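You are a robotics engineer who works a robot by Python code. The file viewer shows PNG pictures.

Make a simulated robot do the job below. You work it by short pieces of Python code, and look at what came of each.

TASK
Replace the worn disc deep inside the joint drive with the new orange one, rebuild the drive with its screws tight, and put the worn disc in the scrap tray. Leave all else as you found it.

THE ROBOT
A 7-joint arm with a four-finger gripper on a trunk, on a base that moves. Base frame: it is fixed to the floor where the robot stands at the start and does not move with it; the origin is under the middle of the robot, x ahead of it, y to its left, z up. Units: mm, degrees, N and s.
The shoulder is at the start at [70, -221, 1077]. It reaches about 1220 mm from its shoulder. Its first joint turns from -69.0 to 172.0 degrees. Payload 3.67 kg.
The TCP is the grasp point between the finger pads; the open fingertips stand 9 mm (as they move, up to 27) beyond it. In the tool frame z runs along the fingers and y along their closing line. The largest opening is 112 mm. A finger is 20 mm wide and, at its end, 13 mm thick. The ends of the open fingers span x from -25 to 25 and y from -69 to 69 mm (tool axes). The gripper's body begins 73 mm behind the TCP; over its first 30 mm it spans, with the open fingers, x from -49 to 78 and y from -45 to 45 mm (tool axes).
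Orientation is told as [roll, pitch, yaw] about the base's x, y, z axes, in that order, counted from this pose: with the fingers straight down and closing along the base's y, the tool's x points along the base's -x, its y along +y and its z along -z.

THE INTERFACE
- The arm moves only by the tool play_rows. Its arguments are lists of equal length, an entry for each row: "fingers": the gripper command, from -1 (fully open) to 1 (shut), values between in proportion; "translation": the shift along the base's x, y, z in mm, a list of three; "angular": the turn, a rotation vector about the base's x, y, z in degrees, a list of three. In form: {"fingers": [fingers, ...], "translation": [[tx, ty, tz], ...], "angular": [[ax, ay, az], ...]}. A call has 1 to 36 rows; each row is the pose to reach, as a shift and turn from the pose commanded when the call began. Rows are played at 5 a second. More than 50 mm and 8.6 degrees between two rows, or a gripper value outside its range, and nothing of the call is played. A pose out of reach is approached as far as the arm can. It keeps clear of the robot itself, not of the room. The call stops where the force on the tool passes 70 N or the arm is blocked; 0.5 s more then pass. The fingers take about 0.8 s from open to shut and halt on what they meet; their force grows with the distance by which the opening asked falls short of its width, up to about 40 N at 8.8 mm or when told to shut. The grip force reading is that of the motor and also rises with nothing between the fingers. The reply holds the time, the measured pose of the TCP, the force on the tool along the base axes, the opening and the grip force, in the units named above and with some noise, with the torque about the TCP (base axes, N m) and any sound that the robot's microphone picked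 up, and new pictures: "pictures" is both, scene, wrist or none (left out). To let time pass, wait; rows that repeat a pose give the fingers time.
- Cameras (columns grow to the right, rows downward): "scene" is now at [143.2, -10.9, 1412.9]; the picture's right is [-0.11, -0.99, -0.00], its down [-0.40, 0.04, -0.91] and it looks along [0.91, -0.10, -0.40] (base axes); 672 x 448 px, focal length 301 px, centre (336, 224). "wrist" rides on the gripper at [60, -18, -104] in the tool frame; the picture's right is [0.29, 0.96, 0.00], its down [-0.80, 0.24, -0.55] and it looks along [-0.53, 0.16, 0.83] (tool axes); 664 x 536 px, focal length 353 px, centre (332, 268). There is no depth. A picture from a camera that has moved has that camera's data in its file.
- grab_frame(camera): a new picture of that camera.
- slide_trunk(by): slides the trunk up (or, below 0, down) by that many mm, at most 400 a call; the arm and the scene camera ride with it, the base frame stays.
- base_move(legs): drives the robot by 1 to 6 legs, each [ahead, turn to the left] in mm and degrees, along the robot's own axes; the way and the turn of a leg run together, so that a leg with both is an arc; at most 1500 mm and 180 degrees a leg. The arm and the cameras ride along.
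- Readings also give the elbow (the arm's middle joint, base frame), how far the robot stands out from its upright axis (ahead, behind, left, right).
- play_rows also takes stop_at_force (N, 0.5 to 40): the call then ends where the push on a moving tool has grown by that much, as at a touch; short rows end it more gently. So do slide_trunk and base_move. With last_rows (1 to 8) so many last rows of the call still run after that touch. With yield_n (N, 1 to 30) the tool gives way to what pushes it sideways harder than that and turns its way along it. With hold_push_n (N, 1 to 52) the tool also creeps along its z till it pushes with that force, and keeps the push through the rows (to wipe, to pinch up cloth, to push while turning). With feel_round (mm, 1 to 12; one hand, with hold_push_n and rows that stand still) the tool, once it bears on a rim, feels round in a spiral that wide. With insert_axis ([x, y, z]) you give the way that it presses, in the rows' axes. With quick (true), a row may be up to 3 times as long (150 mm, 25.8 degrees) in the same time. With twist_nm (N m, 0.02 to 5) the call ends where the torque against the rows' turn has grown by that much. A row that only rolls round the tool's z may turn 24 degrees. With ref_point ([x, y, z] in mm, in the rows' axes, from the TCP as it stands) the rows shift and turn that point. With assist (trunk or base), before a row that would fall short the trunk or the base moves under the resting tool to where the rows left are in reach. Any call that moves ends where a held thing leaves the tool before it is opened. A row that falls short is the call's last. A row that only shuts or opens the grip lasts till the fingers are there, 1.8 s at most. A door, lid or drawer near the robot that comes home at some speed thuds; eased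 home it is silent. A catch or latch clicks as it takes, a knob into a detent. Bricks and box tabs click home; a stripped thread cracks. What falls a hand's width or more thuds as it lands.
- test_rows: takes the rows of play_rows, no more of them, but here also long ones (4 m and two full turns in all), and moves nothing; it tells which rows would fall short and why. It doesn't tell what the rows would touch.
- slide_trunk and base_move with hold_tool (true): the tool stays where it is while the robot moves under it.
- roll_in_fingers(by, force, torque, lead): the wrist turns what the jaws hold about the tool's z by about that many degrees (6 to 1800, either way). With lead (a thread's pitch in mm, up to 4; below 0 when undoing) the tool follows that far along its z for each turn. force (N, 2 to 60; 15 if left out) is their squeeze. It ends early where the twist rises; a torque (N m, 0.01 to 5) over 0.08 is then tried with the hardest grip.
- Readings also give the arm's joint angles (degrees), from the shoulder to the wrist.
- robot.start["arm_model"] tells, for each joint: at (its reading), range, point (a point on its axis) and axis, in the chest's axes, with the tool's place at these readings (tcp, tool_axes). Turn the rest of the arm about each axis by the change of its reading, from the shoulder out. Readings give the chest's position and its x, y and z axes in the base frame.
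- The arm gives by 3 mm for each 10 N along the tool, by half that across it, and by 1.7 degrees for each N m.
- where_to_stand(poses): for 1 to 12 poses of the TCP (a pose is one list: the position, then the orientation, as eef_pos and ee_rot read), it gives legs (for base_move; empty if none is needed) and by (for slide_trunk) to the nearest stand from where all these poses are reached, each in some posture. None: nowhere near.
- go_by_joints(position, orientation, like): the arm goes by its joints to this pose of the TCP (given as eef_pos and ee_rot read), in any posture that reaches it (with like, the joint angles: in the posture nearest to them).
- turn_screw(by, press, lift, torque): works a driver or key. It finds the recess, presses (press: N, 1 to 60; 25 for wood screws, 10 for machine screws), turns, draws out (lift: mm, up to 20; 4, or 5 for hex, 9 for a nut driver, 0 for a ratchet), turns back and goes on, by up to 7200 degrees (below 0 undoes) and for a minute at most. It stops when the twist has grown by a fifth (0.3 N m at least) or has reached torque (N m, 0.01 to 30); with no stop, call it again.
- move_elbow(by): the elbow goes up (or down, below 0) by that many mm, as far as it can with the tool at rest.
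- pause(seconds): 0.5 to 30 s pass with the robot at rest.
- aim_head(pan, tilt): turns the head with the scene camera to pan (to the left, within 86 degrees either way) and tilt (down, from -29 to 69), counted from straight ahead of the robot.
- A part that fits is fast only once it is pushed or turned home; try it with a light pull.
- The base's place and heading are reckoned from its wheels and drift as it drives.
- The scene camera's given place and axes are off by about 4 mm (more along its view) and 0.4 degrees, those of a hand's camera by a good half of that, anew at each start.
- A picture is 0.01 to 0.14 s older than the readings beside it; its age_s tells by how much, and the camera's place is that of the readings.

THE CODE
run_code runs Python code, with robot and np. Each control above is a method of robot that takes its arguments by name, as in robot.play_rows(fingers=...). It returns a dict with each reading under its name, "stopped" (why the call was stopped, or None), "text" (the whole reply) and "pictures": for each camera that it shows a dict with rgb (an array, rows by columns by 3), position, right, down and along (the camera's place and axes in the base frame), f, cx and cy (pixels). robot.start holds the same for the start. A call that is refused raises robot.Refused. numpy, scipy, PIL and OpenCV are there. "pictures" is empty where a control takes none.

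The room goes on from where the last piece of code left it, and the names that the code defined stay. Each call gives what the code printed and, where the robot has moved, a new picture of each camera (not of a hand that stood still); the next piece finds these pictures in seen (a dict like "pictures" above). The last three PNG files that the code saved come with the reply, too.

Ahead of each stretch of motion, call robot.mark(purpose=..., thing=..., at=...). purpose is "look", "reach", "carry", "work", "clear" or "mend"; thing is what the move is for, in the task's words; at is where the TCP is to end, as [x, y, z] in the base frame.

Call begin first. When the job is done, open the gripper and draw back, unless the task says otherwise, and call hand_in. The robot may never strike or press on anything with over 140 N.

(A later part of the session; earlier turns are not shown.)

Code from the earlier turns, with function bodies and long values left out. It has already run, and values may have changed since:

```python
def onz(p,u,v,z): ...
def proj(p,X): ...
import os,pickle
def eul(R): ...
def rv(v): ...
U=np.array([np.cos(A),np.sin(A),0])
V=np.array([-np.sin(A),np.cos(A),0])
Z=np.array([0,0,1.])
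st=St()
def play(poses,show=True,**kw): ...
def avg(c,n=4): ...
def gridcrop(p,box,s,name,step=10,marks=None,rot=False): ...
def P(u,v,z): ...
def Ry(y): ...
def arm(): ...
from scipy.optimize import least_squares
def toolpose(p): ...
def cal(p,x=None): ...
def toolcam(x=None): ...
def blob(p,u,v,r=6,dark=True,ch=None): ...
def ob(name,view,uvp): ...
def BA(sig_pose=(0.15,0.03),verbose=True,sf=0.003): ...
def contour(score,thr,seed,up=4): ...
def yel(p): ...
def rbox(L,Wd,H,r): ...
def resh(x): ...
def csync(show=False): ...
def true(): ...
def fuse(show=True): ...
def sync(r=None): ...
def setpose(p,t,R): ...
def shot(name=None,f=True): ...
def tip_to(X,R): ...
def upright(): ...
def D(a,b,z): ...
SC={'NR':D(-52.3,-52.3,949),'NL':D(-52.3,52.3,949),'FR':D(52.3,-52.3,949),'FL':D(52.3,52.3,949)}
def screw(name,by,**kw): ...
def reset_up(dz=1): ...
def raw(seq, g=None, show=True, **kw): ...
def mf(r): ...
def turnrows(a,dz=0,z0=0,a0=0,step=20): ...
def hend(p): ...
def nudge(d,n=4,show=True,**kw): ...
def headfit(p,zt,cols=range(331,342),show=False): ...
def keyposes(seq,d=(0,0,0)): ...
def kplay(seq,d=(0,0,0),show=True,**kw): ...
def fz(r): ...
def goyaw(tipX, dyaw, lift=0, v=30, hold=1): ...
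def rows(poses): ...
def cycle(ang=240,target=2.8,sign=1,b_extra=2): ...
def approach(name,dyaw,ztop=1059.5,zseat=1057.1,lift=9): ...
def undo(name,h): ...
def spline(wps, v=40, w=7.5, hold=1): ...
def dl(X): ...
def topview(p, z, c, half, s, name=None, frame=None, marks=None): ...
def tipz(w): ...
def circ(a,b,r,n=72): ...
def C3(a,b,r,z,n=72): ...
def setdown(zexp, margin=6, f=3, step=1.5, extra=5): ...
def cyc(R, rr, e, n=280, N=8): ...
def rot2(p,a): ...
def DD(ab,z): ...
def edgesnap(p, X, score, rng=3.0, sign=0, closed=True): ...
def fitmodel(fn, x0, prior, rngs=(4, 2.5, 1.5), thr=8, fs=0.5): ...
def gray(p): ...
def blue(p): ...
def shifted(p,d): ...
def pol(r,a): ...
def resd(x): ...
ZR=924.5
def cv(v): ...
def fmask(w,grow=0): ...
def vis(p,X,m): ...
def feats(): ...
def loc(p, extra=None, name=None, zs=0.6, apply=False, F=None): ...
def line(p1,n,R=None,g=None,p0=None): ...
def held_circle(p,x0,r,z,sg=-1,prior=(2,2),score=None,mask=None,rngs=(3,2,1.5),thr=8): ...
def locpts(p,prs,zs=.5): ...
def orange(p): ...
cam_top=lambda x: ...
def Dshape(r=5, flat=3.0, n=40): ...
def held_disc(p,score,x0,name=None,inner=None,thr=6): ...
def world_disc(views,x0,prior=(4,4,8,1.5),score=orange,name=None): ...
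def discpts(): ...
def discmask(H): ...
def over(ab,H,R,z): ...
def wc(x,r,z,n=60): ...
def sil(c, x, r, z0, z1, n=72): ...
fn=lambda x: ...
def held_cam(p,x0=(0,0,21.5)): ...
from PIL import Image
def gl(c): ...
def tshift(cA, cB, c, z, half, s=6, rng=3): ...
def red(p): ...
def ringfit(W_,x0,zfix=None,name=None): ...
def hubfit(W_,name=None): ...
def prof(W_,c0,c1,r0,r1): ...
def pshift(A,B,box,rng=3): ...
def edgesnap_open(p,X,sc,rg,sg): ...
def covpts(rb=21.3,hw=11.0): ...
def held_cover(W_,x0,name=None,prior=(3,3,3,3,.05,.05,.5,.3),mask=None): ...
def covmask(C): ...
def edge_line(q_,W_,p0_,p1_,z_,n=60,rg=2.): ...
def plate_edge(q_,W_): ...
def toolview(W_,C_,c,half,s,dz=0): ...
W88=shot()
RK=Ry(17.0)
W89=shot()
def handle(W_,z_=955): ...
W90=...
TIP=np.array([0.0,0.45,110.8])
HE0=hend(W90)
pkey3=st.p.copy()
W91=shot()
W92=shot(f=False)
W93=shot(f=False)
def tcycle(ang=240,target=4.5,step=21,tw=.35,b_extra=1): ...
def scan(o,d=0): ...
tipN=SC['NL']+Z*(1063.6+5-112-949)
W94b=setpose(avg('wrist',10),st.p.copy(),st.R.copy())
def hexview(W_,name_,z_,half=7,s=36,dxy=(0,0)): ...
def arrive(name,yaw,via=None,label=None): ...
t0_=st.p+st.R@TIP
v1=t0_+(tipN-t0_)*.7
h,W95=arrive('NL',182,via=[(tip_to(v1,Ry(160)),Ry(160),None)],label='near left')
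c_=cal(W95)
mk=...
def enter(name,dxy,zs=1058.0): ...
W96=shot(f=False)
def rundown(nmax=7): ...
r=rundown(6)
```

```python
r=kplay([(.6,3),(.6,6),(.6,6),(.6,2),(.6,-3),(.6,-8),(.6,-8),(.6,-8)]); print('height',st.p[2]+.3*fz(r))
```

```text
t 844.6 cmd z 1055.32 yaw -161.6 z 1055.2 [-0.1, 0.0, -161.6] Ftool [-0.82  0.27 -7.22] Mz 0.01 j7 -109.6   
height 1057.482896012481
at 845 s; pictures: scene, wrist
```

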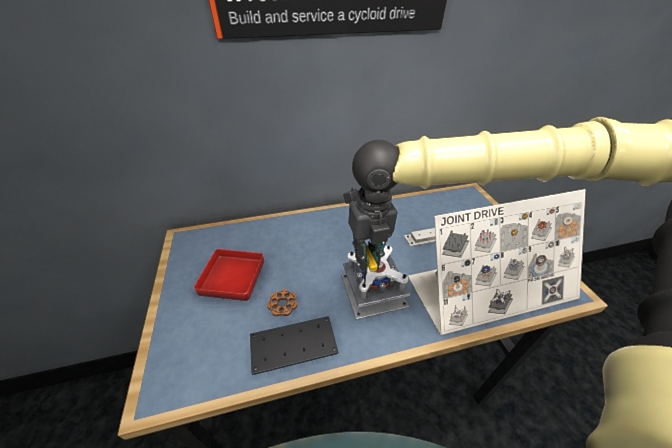

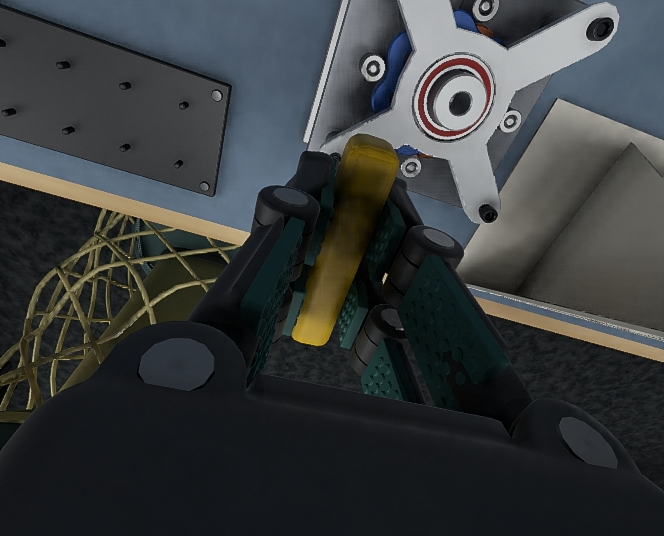

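```python
a=122-r['joint angles'][6]
r=kplay(turnrows(-a,step=13,dz=-.6)+[(-.6,-a)]*3,twist_nm=.35); print('height',st.p[2]+.3*fz(r))
W97=shot(f=False); print(hend(W97)-HE0)
gridcrop(np.clip(W97['rgb']*1.3,0,255).astype(np.uint8),(300,115,380,195),10,'a.png',10)
```

```text
t 846.4 cmd z 1055.17 yaw 136.6 z 1054.9 [0.2, -0.1, 136.7] Ftool [-0.2   1.98 -0.39] Mz 0.01 j7 -48.0 stopped in row 6: the torque grew by the amount asked; the commanded pose is now the measured one  
height 1055.2894590780652
[ 1.04 -0.36]
at 846 s; pictures: scene, wrist, a.png
```

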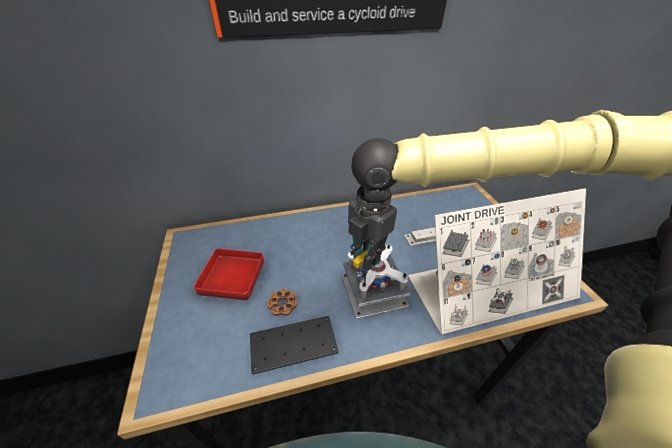

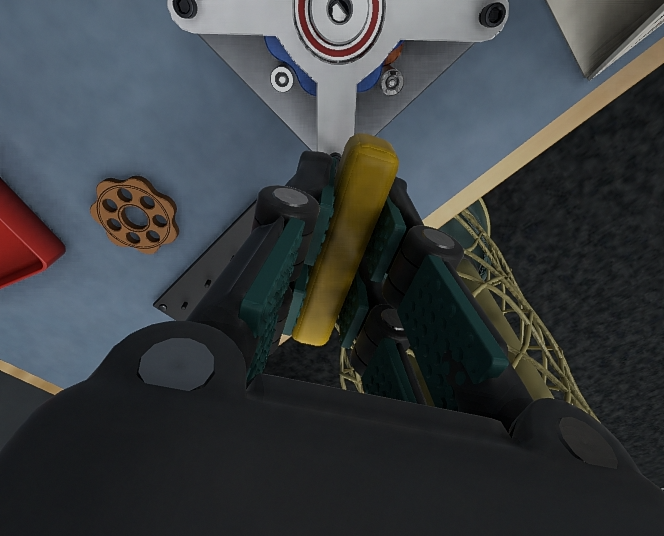

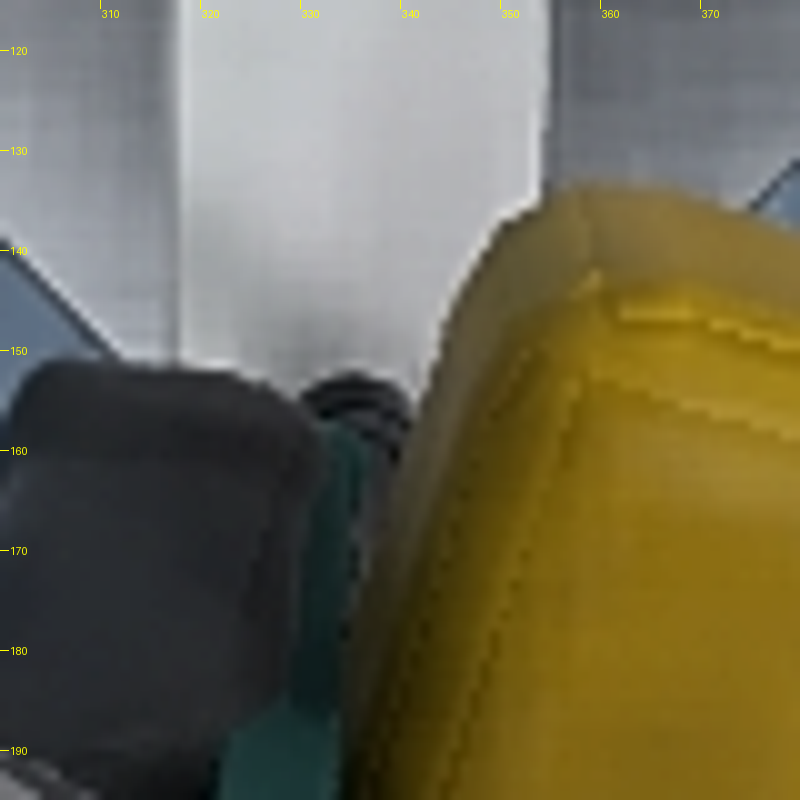

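```python
def finish(first=45):
    r=st.last; lat=mf(r)*[1,1,0]; dz=-max(0,4-fz(r))*.3
    n=int(first/6)
    r=kplay([(dz*.6,-2),(dz,-6)]+[(dz-.1*i/n,-6-(first-6)*(i+1)/n) for i in range(n)]+[(dz-.1,-first)]*3,lat*.2,show=False); tot=first
    for i in range(3):
        M=r['moment'][2]; print(tot,r['ee_rot'],'M',r['moment'],'F',mf(r),'height %.1f'%(st.p[2]+.3*fz(r)),'w',r['width'],'j7',r['joint angles'][6],r['stopped'],r.get('sound',''))
        if M>.95 or M<.3 or r['stopped'] or r.get('sound') or i==2: break
        a=min((1.03-M)/.0125,40); n=int(a/6)+1
        r=kplay([(0,-a*(k+1)/n) for k in range(n)]+[(0,-a)]*2,show=False); tot+=a
    return r
r=finish(50)
```

```text
50 [-0.2, 0.0, 88.0] M [0.0, 0.08, 0.82] F [-0.5   1.02  3.93] height 1055.2 w 15.4 j7 0.5 None 
66.80000000000001 [-0.2, 0.0, 71.6] M [0.03, -0.01, 1.11] F [-0.47  1.78  4.44] height 1055.3 w 15.4 j7 16.8 None
at 850 s; pictures: scene, wrist
```

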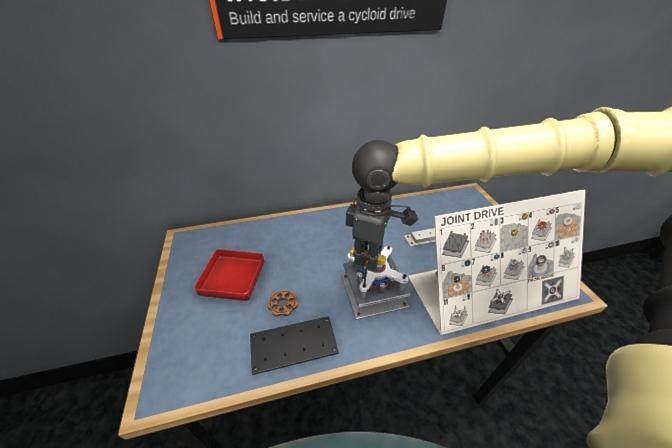

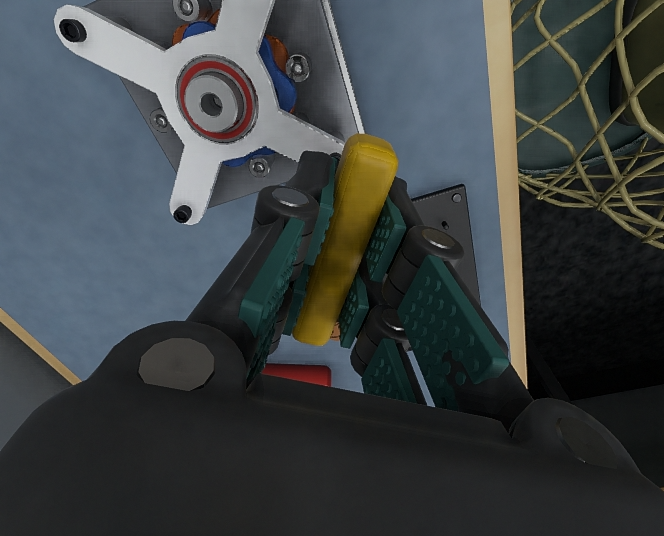

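```python
W98=setpose(avg('wrist',10),st.p.copy()+Z*1.3,rv([0,0,1.8])@st.R)
ims=[hexview(W98,'FL',955),hexview(W97,'FL',955),hexview(W91,'FL',955),hexview(W88,'FL',955)]
ims2=[hexview(W97,'NR',955),hexview(W94b,'NR',955),hexview(W95,'NR',955),hexview(W92,'NR',955)]
Image.fromarray(np.vstack([np.hstack(ims),np.hstack(ims2)])).resize((1800,900),Image.BICUBIC).save('hex.png')
```

```text
at 850 s; pictures: hex.png
```

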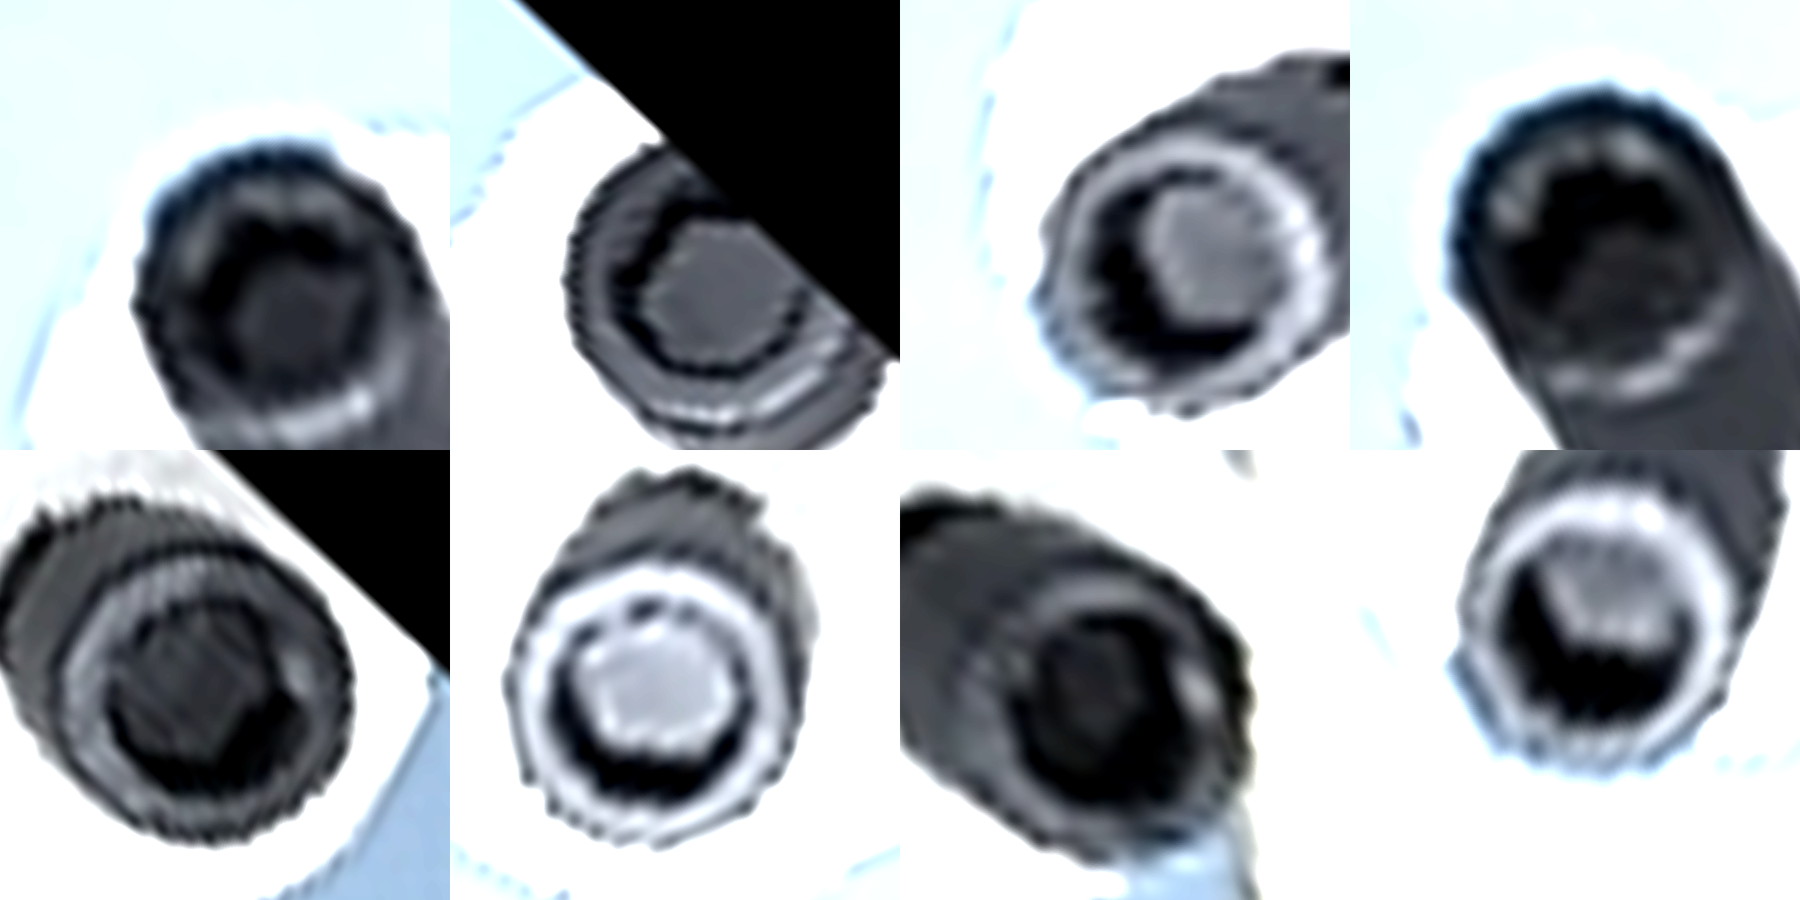

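```python
def leave(label):
    robot.mark(purpose='clear',thing=label+' screw',at=(st.p+Z*14).tolist())
    return kplay([(0,5),(.5,9),(1.5,10),(5,10),(13,10)],show=False)
r=leave('near left')
t0_=st.p+st.R@TIP; tipF=SC['FL']+Z*(1062.3+5-112-949)
v1=(t0_+tipF)/2; v1[2]=tipF[2]+6; y_=(eul(st.R)[2]+194)/2
h,W99=arrive('FL',194,via=[(tip_to(v1,Ry(y_)),Ry(y_),None)],label='far left')
c_=cal(W99); mk=[proj(c_,DD(circ(*pol(46,a),6.6,24),ZR)) for a in (0,90,180,270)]+[proj(c_,DD(circ(*pol(73.52,a),5,16),949)) for a in (45,135,225,315)]
gridcrop(W99,(290,90,560,330),6,'a.png',10,marks=mk)
```

```text
innov [-0.51 -0.1  -0.7 ] [ 1.05 -0.08  0.29] [ 0.21 -0.08 -0.05] -> est [ 823.48 -601.08 1065.94] [  -0.13    0.09 -166.04]
[[331.5  332.5  333.5  334.5  335.5  336.5  337.5  338.5  339.5  340.5 ]
 [154.31 152.59 151.85 151.   150.74 150.44 150.63 150.77 150.88 151.07]] [-0.24 -0.   -0.01  0.16  0.1   0.14 -0.04 -0.11 -0.08 -0.02]
FL head [-1.19  2.26] j [108.7, 51.1, 73.6, 117.1, -80.5, -83.1, -113.8] None [1.34 0.08]
at 855 s; pictures: scene, wrist, a.png
```

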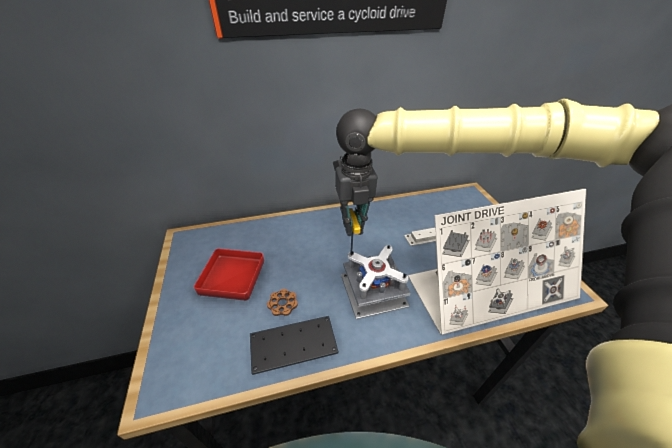

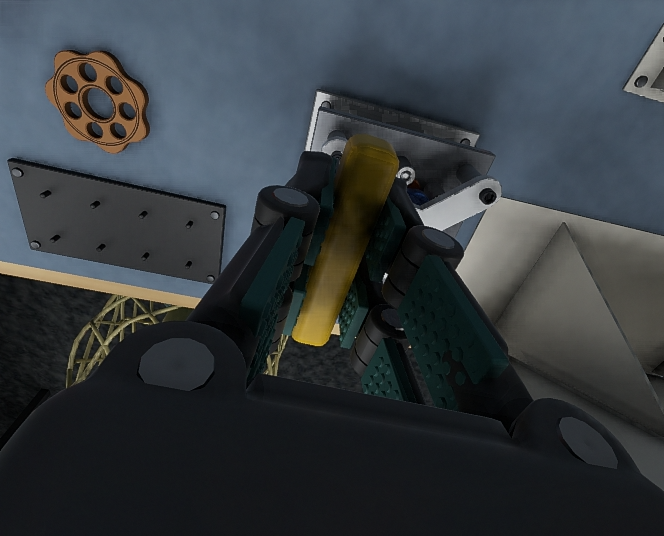

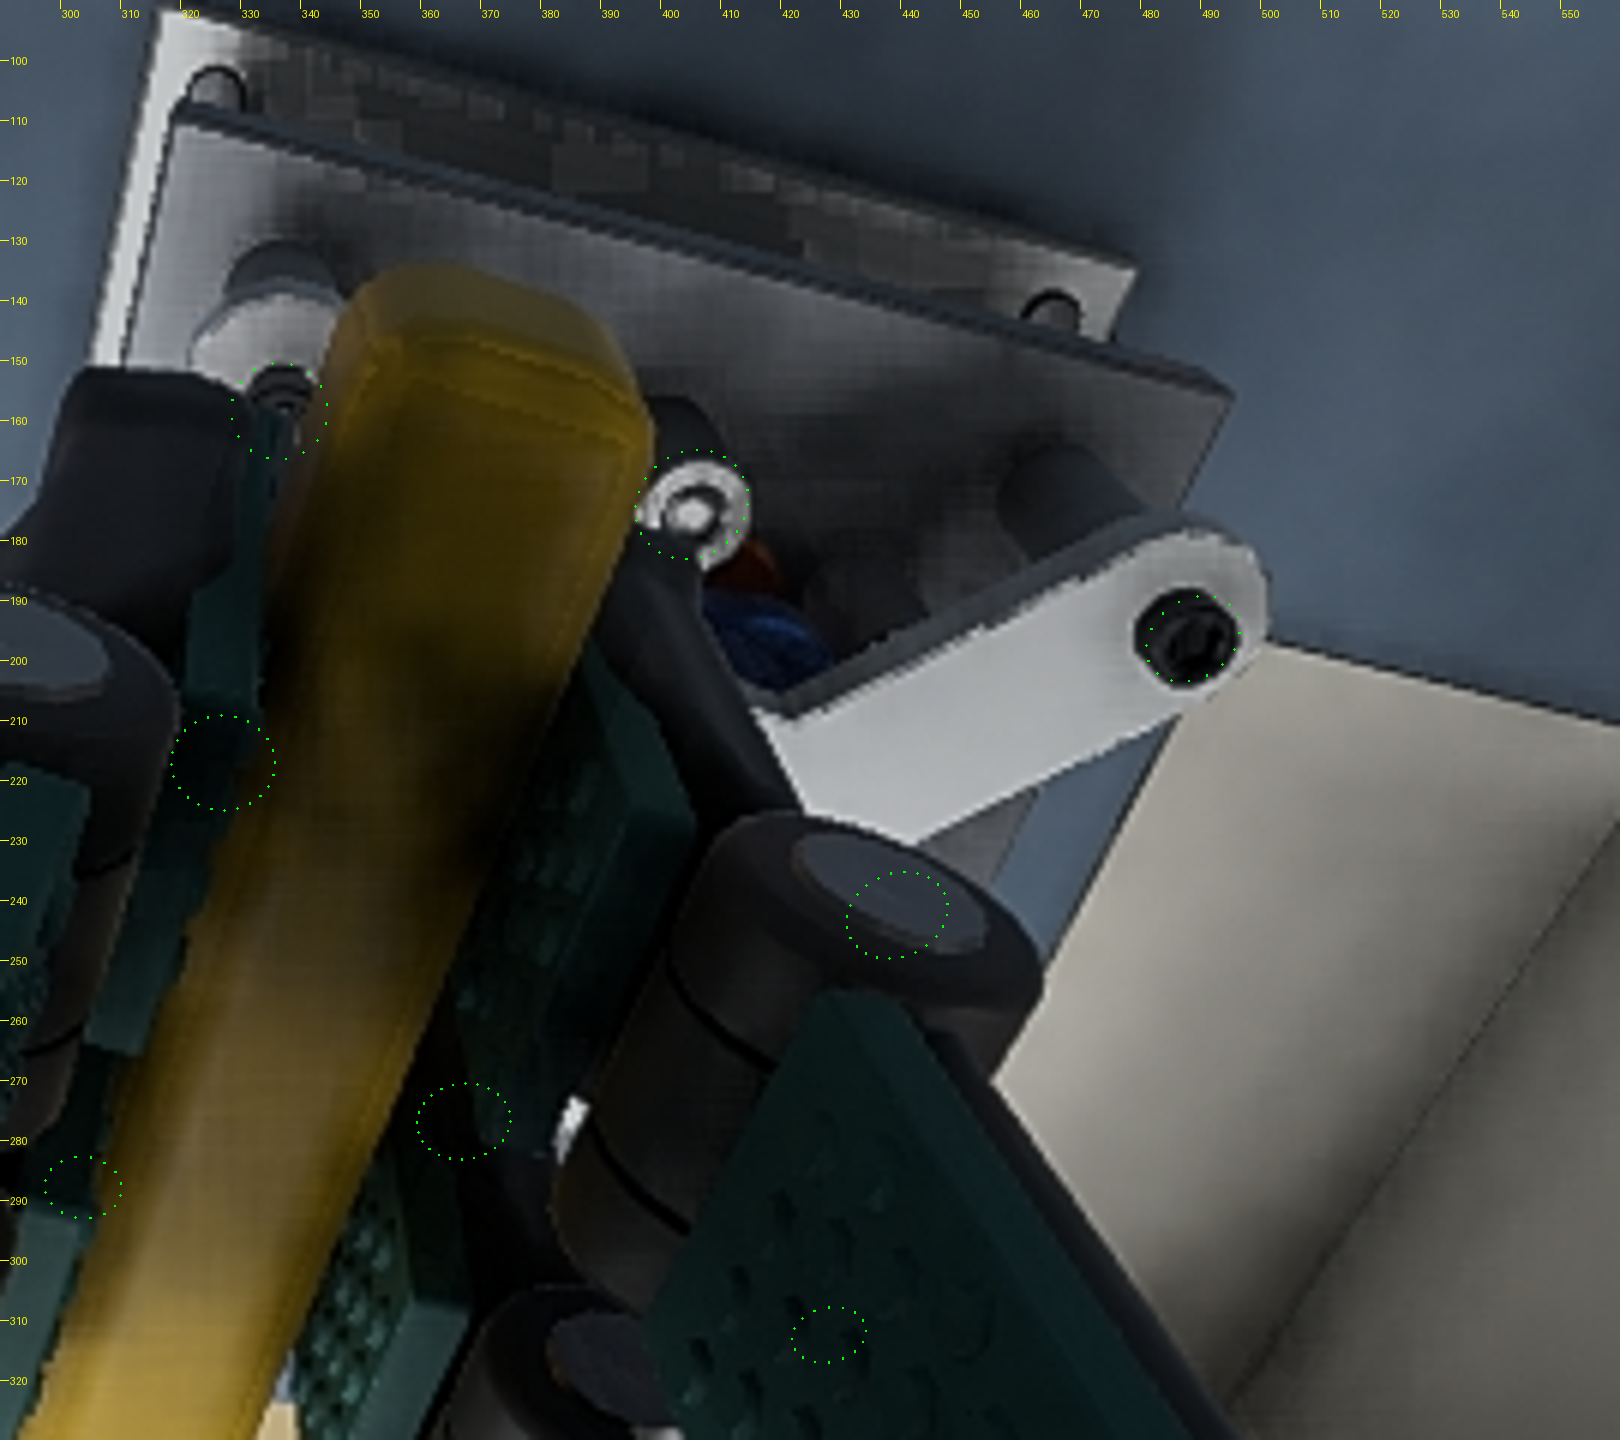

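```python
tc_=toolcam(); out=[]
for W_,zt_,cands in ((W96,1059.03-946.7,[(-.04,0)]),(W95,1065.93-946.7,[(-1.22,1.28)]),(W99,1065.94-946.7,[(-1.19,2.26)]),(W99,1065.94-946.7,[(-1.4,1.3)])):
    im=gridcrop(np.clip(W_['rgb']*1.5,0,255).astype(np.uint8),(322,135,352,165),15,'t.png',10,marks=[proj(tc_,np.c_[circ(*c,5,40),np.full(40,zt_)]) for c in cands]); out.append(np.array(im))
os.remove('t.png'); Image.fromarray(np.hstack(out)).save('a.png')
print(headfit(W99,1065.94-946.7,range(331,339)),headfit(W95,1065.93-946.7,range(331,339)))
```

```text
[-1.1   2.34] [-1.14  1.39]
at 855 s; pictures: a.png
```

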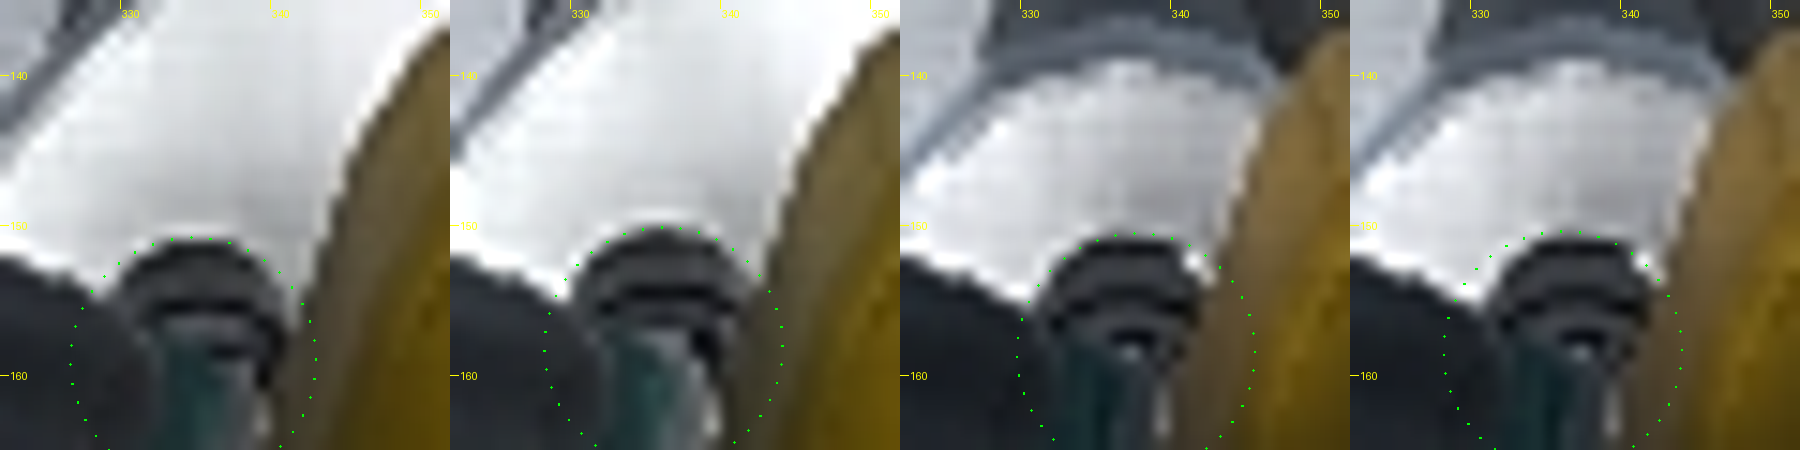

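```python
r=enter('far left',[-.65,1.55])
```

```text
t 857.4 cmd z 1058.00 yaw -168.0 z 1058.9 [0.0, -0.1, -167.9] Ftool [-0.28  1.23 -3.59] Mz 0.0 j7 -111.9   
height 1059.072397344339
at 857 s; pictures: scene, wrist
```

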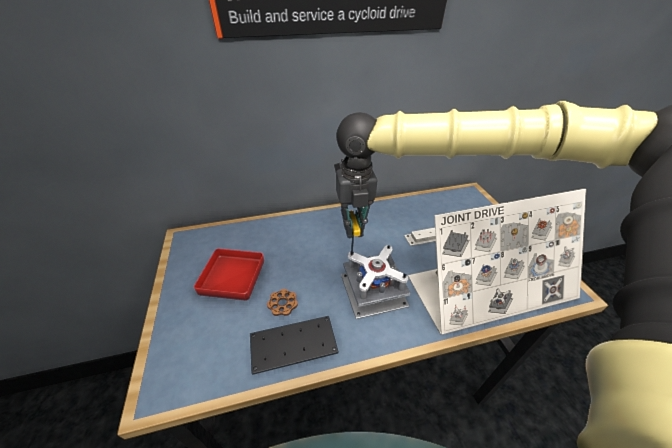

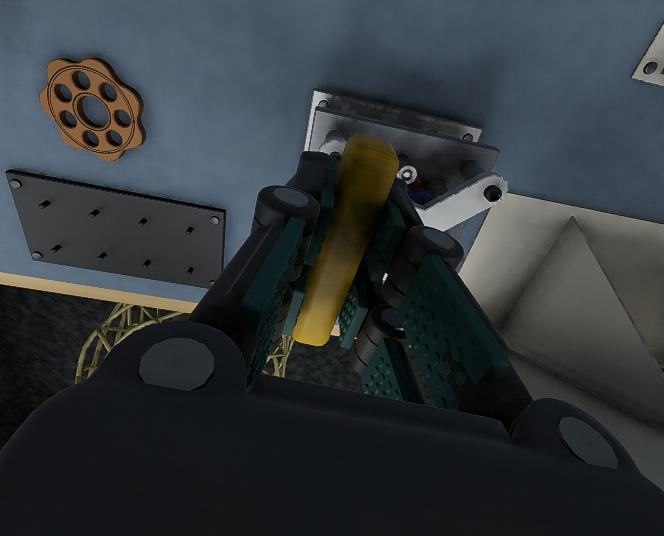

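```python
def rundown():
    r=st.last; lat=mf(r)*[1,1,0]; a=122-r['joint angles'][6]
    r=kplay(turnrows(-a,step=19,dz=-a/360*.5)+[(-a/360*.5,-a)]*3,lat*.25,twist_nm=.35); tot=a; print('height',st.p[2]+.3*fz(r))
    for ang in (240,240,240,240,120,240):
        if r['stopped']: break
        o=tcycle(ang=ang,step=21 if tot<1250 else 15,b_extra=1.5,target=4.5)
        if o is None: return None
        r=o[2]; tot+=ang-(122-r['joint angles'][6])
    print('total',tot); return r
r=rundown()
if r is not None and r['stopped'] and 'torque' in r['stopped'] and r['joint angles'][6]<80: r=finish(56)
```

```text
t 860.9 cmd z 1057.67 yaw -41.9 z 1058.5 [0.4, 0.4, -42.2] Ftool [ 0.62  0.25 -4.74] Mz 0.05 j7 120.8   
height 1059.090274857944
t 868.5 z 1057.07 F 0.3 1.6 height 1057.83 -> 1057.56 lat [-1.   -0.18] [1.83 0.73] Mz 0.0 j7 120.8 w 15.4  
t 876.1 z 1055.53 F 3.4 4.2 height 1057.23 -> 1056.78 lat [0.12 1.52] [-0.53  0.68] Mz 0.02 j7 121.3 w 15.4  
t 883.7 z 1054.76 F 3.3 3.9 height 1056.44 -> 1055.93 lat [-0.5   1.16] [ 0.41 -0.38] Mz 0.02 j7 121.3 w 15.4  
t 891.3 z 1053.90 F 3.3 3.4 height 1055.56 -> 1054.92 lat [-0.76 -0.66] [ 0.23 -0.18] Mz 0.0 j7 121.2 w 15.4  
t 896.7 z 1053.23 F 3.4 5.9 height 1054.60 -> 1055.00 lat [0.99 0.9 ] [ 0.82 -0.2 ] Mz 0.0 j7 121.4 w 15.4  
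t 904.4 z 1055.23 F 5.0 -0.8 height 1055.14 -> 1054.99 lat [-0.8   1.03] [0.47 1.71] Mz 0.02 j7 56.7 w 15.4 stopped in row 14: the torque grew by the amount asked; the commanded pose is now the measured one 
total 1484.6000000000001
56 [-0.1, -0.1, -31.4] M [0.03, -0.09, 0.95] F [ 2.54 -0.46  4.54] height 1055.1 w 15.4 j7 110.9 None 
62.400000000000006 [-0.1, 0.1, -37.7] M [0.03, -0.2, 1.12] F [ 1.44 -0.26  4.38] height 1055.0 w 15.4 j7 117.0 None
at 908 s; pictures: scene, wrist
```

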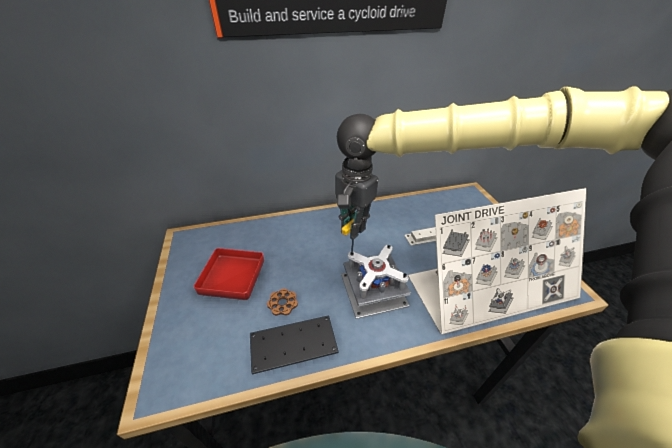

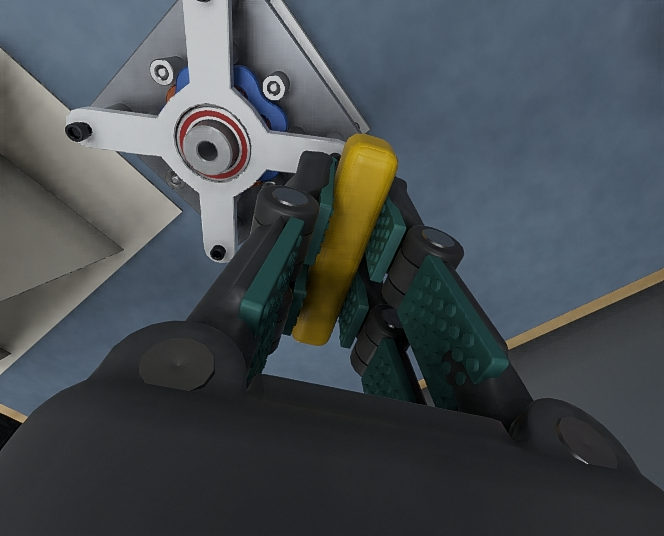

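```python
r=leave('far left')
t0_=st.p+st.R@TIP; tipR=SC['NR']+Z*(1062.3+5-112-949); y0_=eul(st.R)[2]
via=[]
for f_,dz_ in ((.25,9),(.5,11),(.8,7)):
    v1=t0_+(tipR-t0_)*f_; v1[2]=tipR[2]+dz_; y_=y0_+(189-y0_)*f_; via.append((tip_to(v1,Ry(y_)),Ry(y_),None))
h,W100=arrive('NR',189,via=via,label='near right')
out=[]
for W_,zt_,cands in ((W95,1065.93-946.7,[(-1.22,1.28)]),(W99,1065.94-946.7,[(-1.22,1.28)]),(W100,1065.94-946.7,[(-1.22,1.28)])):
    im=gridcrop(np.clip(W_['rgb']*1.5,0,255).astype(np.uint8),(322,135,352,165),20,'t.png',10,marks=[proj(tc_,np.c_[circ(*c,5,40),np.full(40,zt_)]) for c in cands]); out.append(np.array(im))
os.remove('t.png'); Image.fromarray(np.hstack(out)).save('a.png')
```

```text
innov [ 0.04  1.56 -0.7 ] [1.18 1.47 0.35] [ 0.42 -0.04  0.39] -> est [ 720.29 -705.51 1065.96] [  -0.3     0.08 -170.71]
[[331.5  332.5  333.5  334.5  335.5  336.5  337.5  338.5  339.5  340.5 ]
 [154.68 153.07 151.64 151.38 150.92 150.79 150.76 150.69 150.92 151.7 ]] [-0.25 -0.1   0.22  0.06  0.11  0.03 -0.02  0.03 -0.02 -0.32]
NR head [-1.26  2.36] j [110.4, 69.2, 73.8, 130.2, -82.5, -87.3, -113.0] None [1.42 0.27]
at 916 s; pictures: scene, wrist, a.png
```

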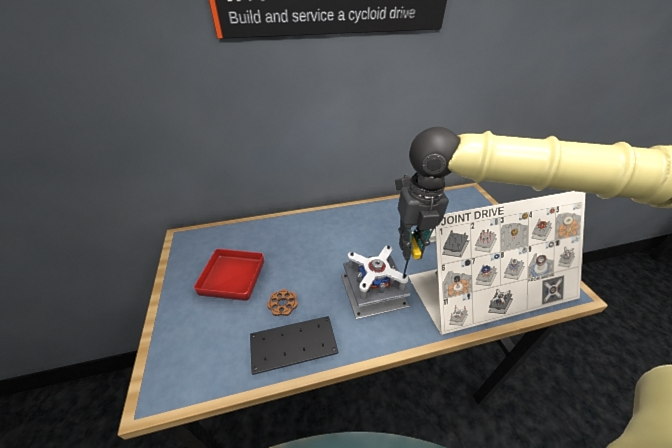

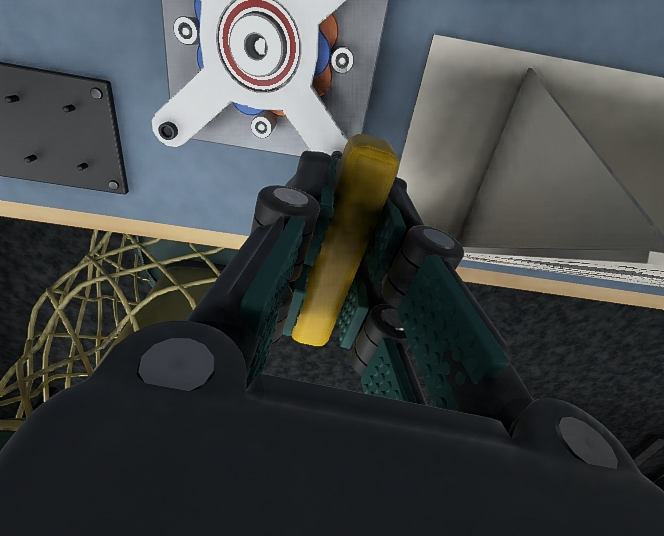

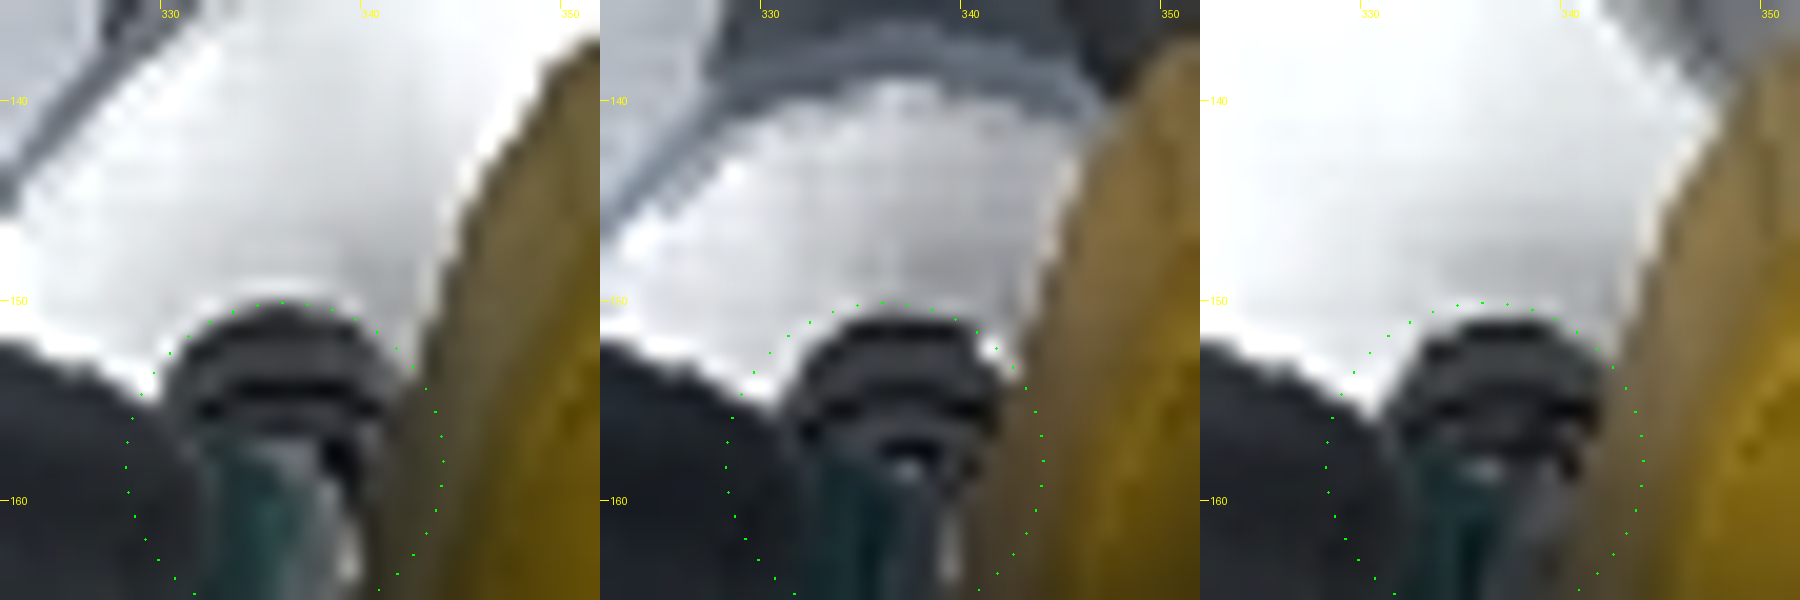

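```python
arm()
r=enter('near right',[-.75,1.85])
```

```text
q [110.4, 69.2, 73.8, 130.2, -82.5, -87.3, -113.0] elbow [  446.29 -1102.45  1302.28] wrist [ 719.47 -706.31 1287.5 ] forearm-card 198 tcp uv [ 719.85 -705.14 1065.4 ]
t 917.5 cmd z 1057.99 yaw -172.7 z 1060.2 [-0.4, -0.2, -172.8] Ftool [ 0.05 -1.48 -3.56] Mz -0.01 j7 -111.1   
height 1059.0603936699758
at 918 s; pictures: scene, wrist
```

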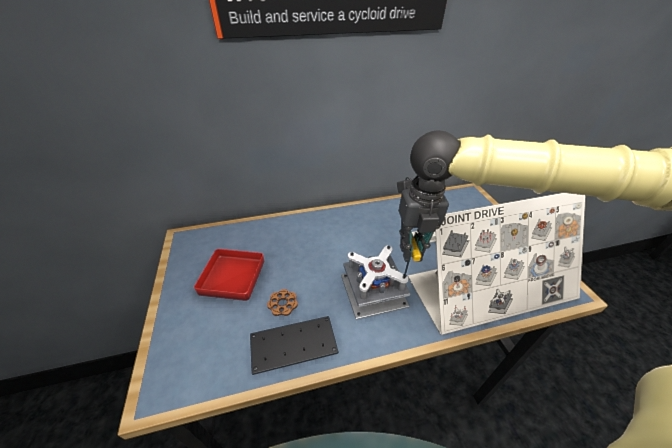

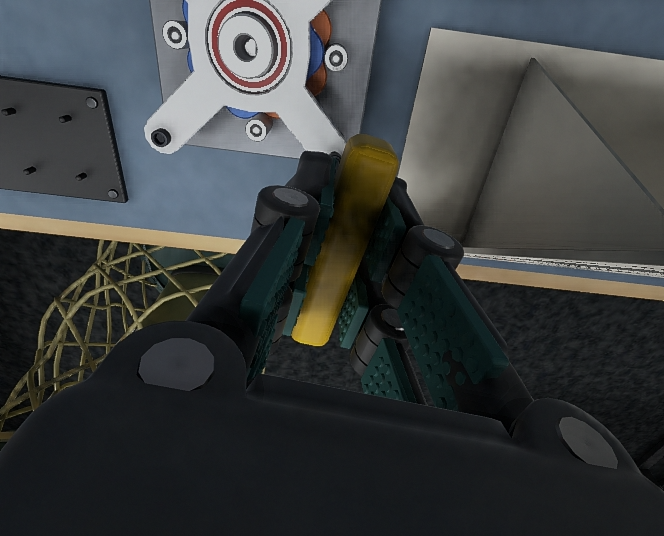

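```python
r=rundown()
if r is not None and r['stopped'] and 'torque' in r['stopped'] and r['joint angles'][6]<80: r=finish(60)
```

```text
t 921.0 cmd z 1057.66 yaw -45.8 z 1058.3 [0.5, 0.5, -46.0] Ftool [ 1.83  1.44 -1.03] Mz -0.01 j7 121.8   
height 1057.9734078763133
t 928.6 z 1055.95 F 2.6 6.3 height 1057.41 -> 1057.84 lat [-0.64  0.93] [ 1.11 -0.07] Mz 0.0 j7 122.2 w 15.5  
t 936.2 z 1055.82 F 4.0 4.2 height 1057.71 -> 1057.08 lat [0.1  1.45] [-0.79  0.56] Mz 0.01 j7 122.3 w 15.5  
t 943.8 z 1055.06 F 3.7 3.5 height 1056.84 -> 1056.12 lat [0.01 1.22] [0.81 0.19] Mz 0.01 j7 122.6 w 15.5  
t 951.4 z 1054.10 F 3.6 6.0 height 1055.87 -> 1055.89 lat [0.73 1.55] [0.41 0.15] Mz 0.0 j7 122.5 w 15.5  
t 956.8 z 1054.20 F 4.0 4.1 height 1055.74 -> 1055.44 lat [ 1.58 -0.11] [-0.38  0.78] Mz -0.01 j7 122.7 w 15.5  
t 964.5 z 1055.64 F 3.8 0.3 height 1055.24 -> 1055.73 lat [-0.23  1.44] [0.99 1.72] Mz 0.01 j7 56.9 w 15.5 stopped in row 14: the torque grew by the amount asked; the commanded pose is now the measured one 
total 1490.3
60 [-0.1, 0.2, -39.1] M [-0.08, -0.24, 1.03] F [ 2.26 -1.52  4.34] height 1055.7 w 15.5 j7 115.4 None
at 968 s; pictures: scene, wrist
```

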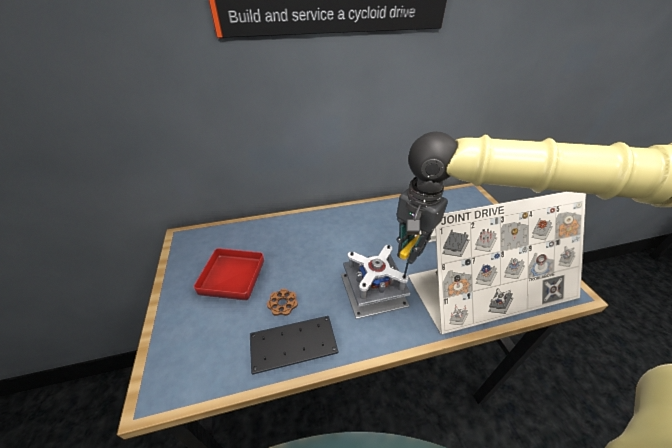

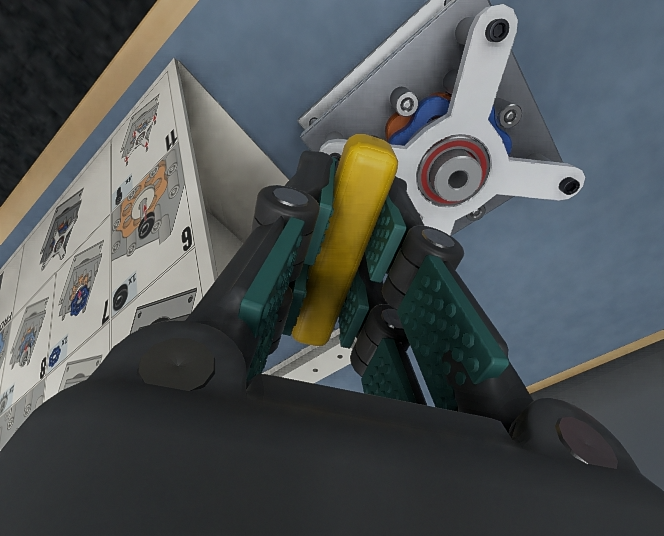

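```python
r=leave('near right')
robot.mark(purpose='carry',thing='hex key',at=pkey3.tolist())
p0=st.p.copy(); tg=np.r_[pkey3[:2],1004.]
r=play(spline([(p0+Z*14+U*22+V*3,Ry(-24),None),(P(815,-705,1098),Ry(-10),None),(P(890,-765,1105),Ry(2),None),(P(925,-1000,1060),RK,None),(tg,RK,None)],v=[20,32,40,45,25],hold=2))
arm()
W101=shot(); print(hend(W101)-HE0)
cA,cB=cal(W90),cal(W101)
fs=[('hole1',onz(cA,425,199,871),871,6),('hole2',onz(cA,486,216,871),871,6),('hole4',onz(cA,597,248,871),871,6),('screw',onz(cA,300,123,843),843,6)]
for n_,c_,z_,h_ in fs:
    d_,m_,A_,B_=tshift(cA,cB,c_,z_,h_,rng=4); print(n_,d_,round(m_,2))
cA=cal(W89)
for n_,c_,z_,h_ in fs:
    d_,m_,A_,B_=tshift(cA,cB,c_,z_,h_,rng=4); print('vs 89',n_,d_,round(m_,2))
gridcrop(W101,(290,100,400,200),10,'a.png',10)
```

```text
t 972.9 pos [1191.6, -733.1, 1002.8] rot [-0.3, -0.3, 16.8] F [-0.4, 0.4, -1.0] M [-0.01, -0.01, 0.01] w 15.5 gf 39.6 stop None
    mean force: [0.14, -0.16, -0.34] | joints allow a turn about the tool's z of: [160.0, -180.0]
q [103.7, 68.8, 69.8, 81.7, -84.4, -83.2, 11.5] elbow [  456.24 -1101.15  1275.66] wrist [  931.18 -1040.91  1224.4 ] forearm-card 141 tcp uv [  932.5  -1042.97  1002.8 ]
  innov [ 0.6   0.63 -1.2 ] [0.78 0.19 0.67] [-0.21 -0.35 -0.17] -> est [  932.48 -1043.25  1003.78] [-0.24 -0.22 16.87]
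[0.76 0.75]
hole1 [2.58 0.71] 0.94
hole2 [2.75 1.27] 0.99
hole4 [3.03 2.44] 0.99
screw [ 1.65 -0.28] 0.97
vs 89 hole1 [1.41 0.49] 0.99
vs 89 hole2 [1.34 0.64] 0.99
vs 89 hole4 [1.17 1.14] 0.99
vs 89 screw [1.72 0.24] 0.97
at 973 s; pictures: scene, wrist, a.png
```

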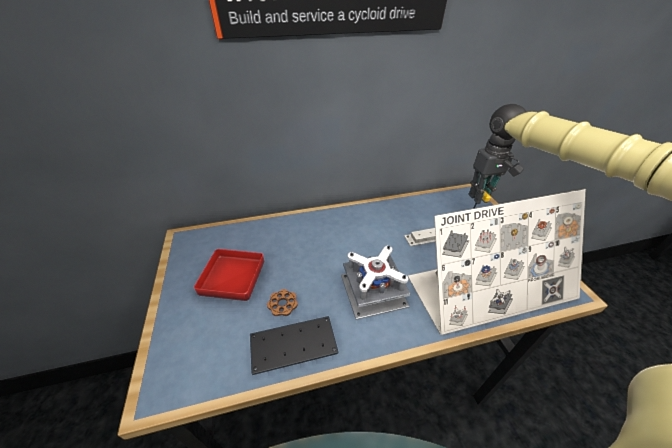

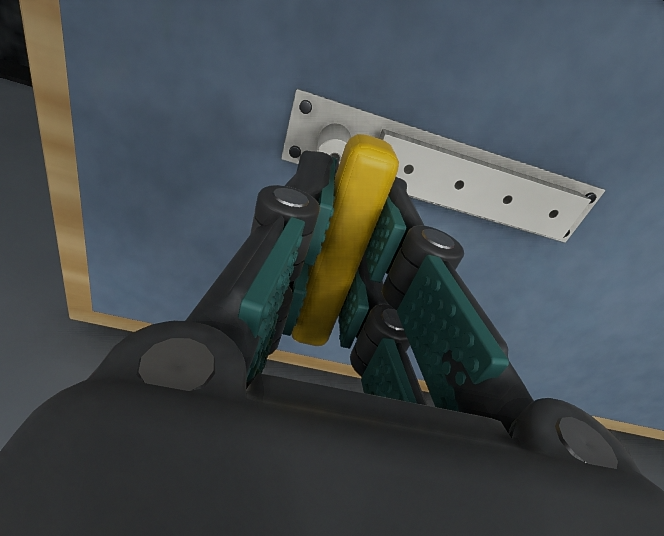

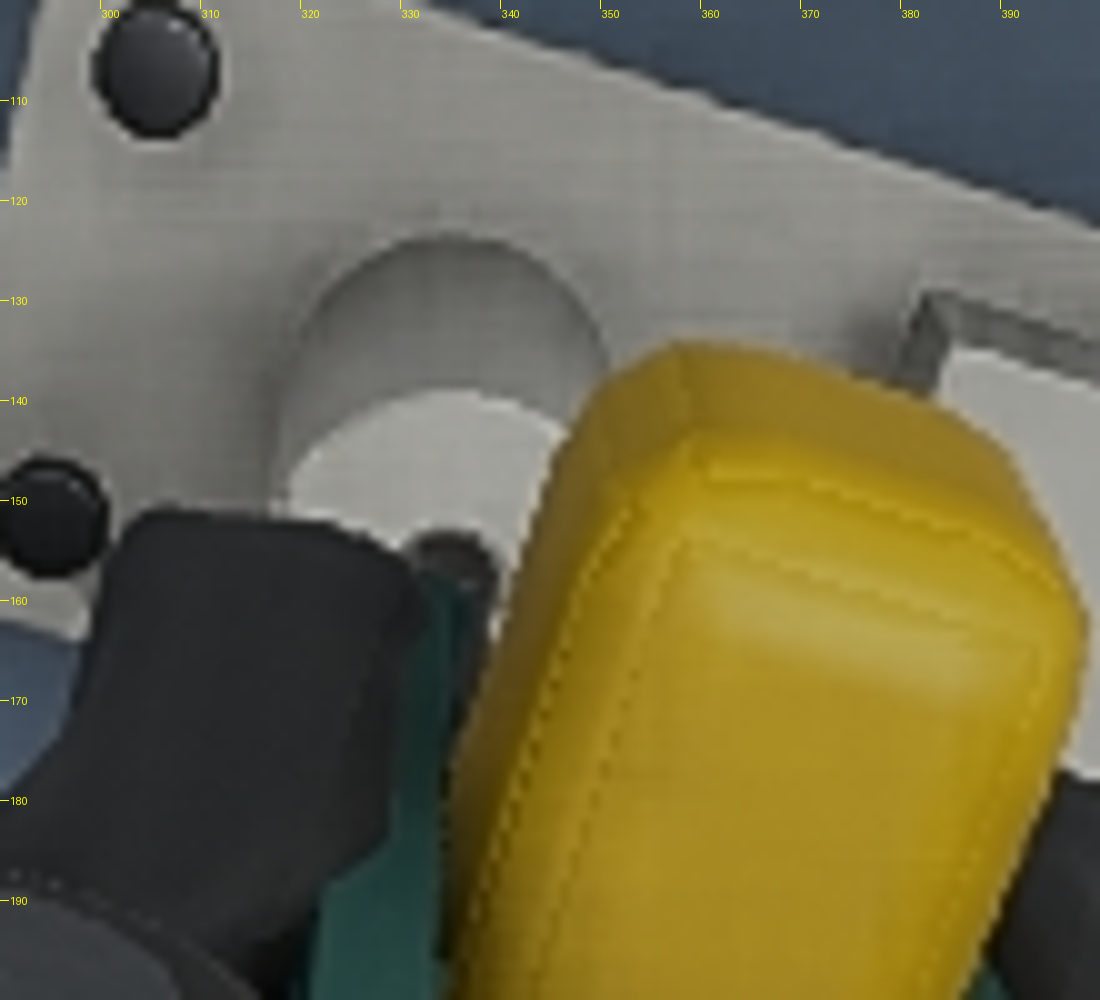

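```python
zt_=st.p[2]-885
e_=np.array([onz(tc_,*a,zt_)[:2] for a in ((331.3,154.6),(333,153.6),(335,153.2),(337,153.5),(338.8,154.9),(339.8,157))])
s=least_squares(lambda c:np.linalg.norm(e_-c,axis=1)-3.4,e_.mean(0)-[3,0]); print('hole',s.x,s.fun)
e2=np.array([onz(tc_,*a,zt_)[:2] for a in ((318.7,150),(321,145),(325,141.5),(330,139.5),(336,138.8),(341,139.9),(346,142.6))])
s2=least_squares(lambda c:np.linalg.norm(e2-c[:2],axis=1)-c[2],[0,0,12]); print('outer',s2.x,s2.fun)
print('by features',(P(933.6,-1043.2,885)-st.p)@st.R)
```

```text
hole [-1.62  0.46] [-0.04 -0.05  0.    0.09  0.02 -0.1 ]
outer [-0.44  0.05 10.92] [-0.14  0.17  0.09 -0.09 -0.06 -0.05  0.08]
by features [ -0.67   0.54 118.78]
at 973 s; pictures: none, as the robot has not moved
```

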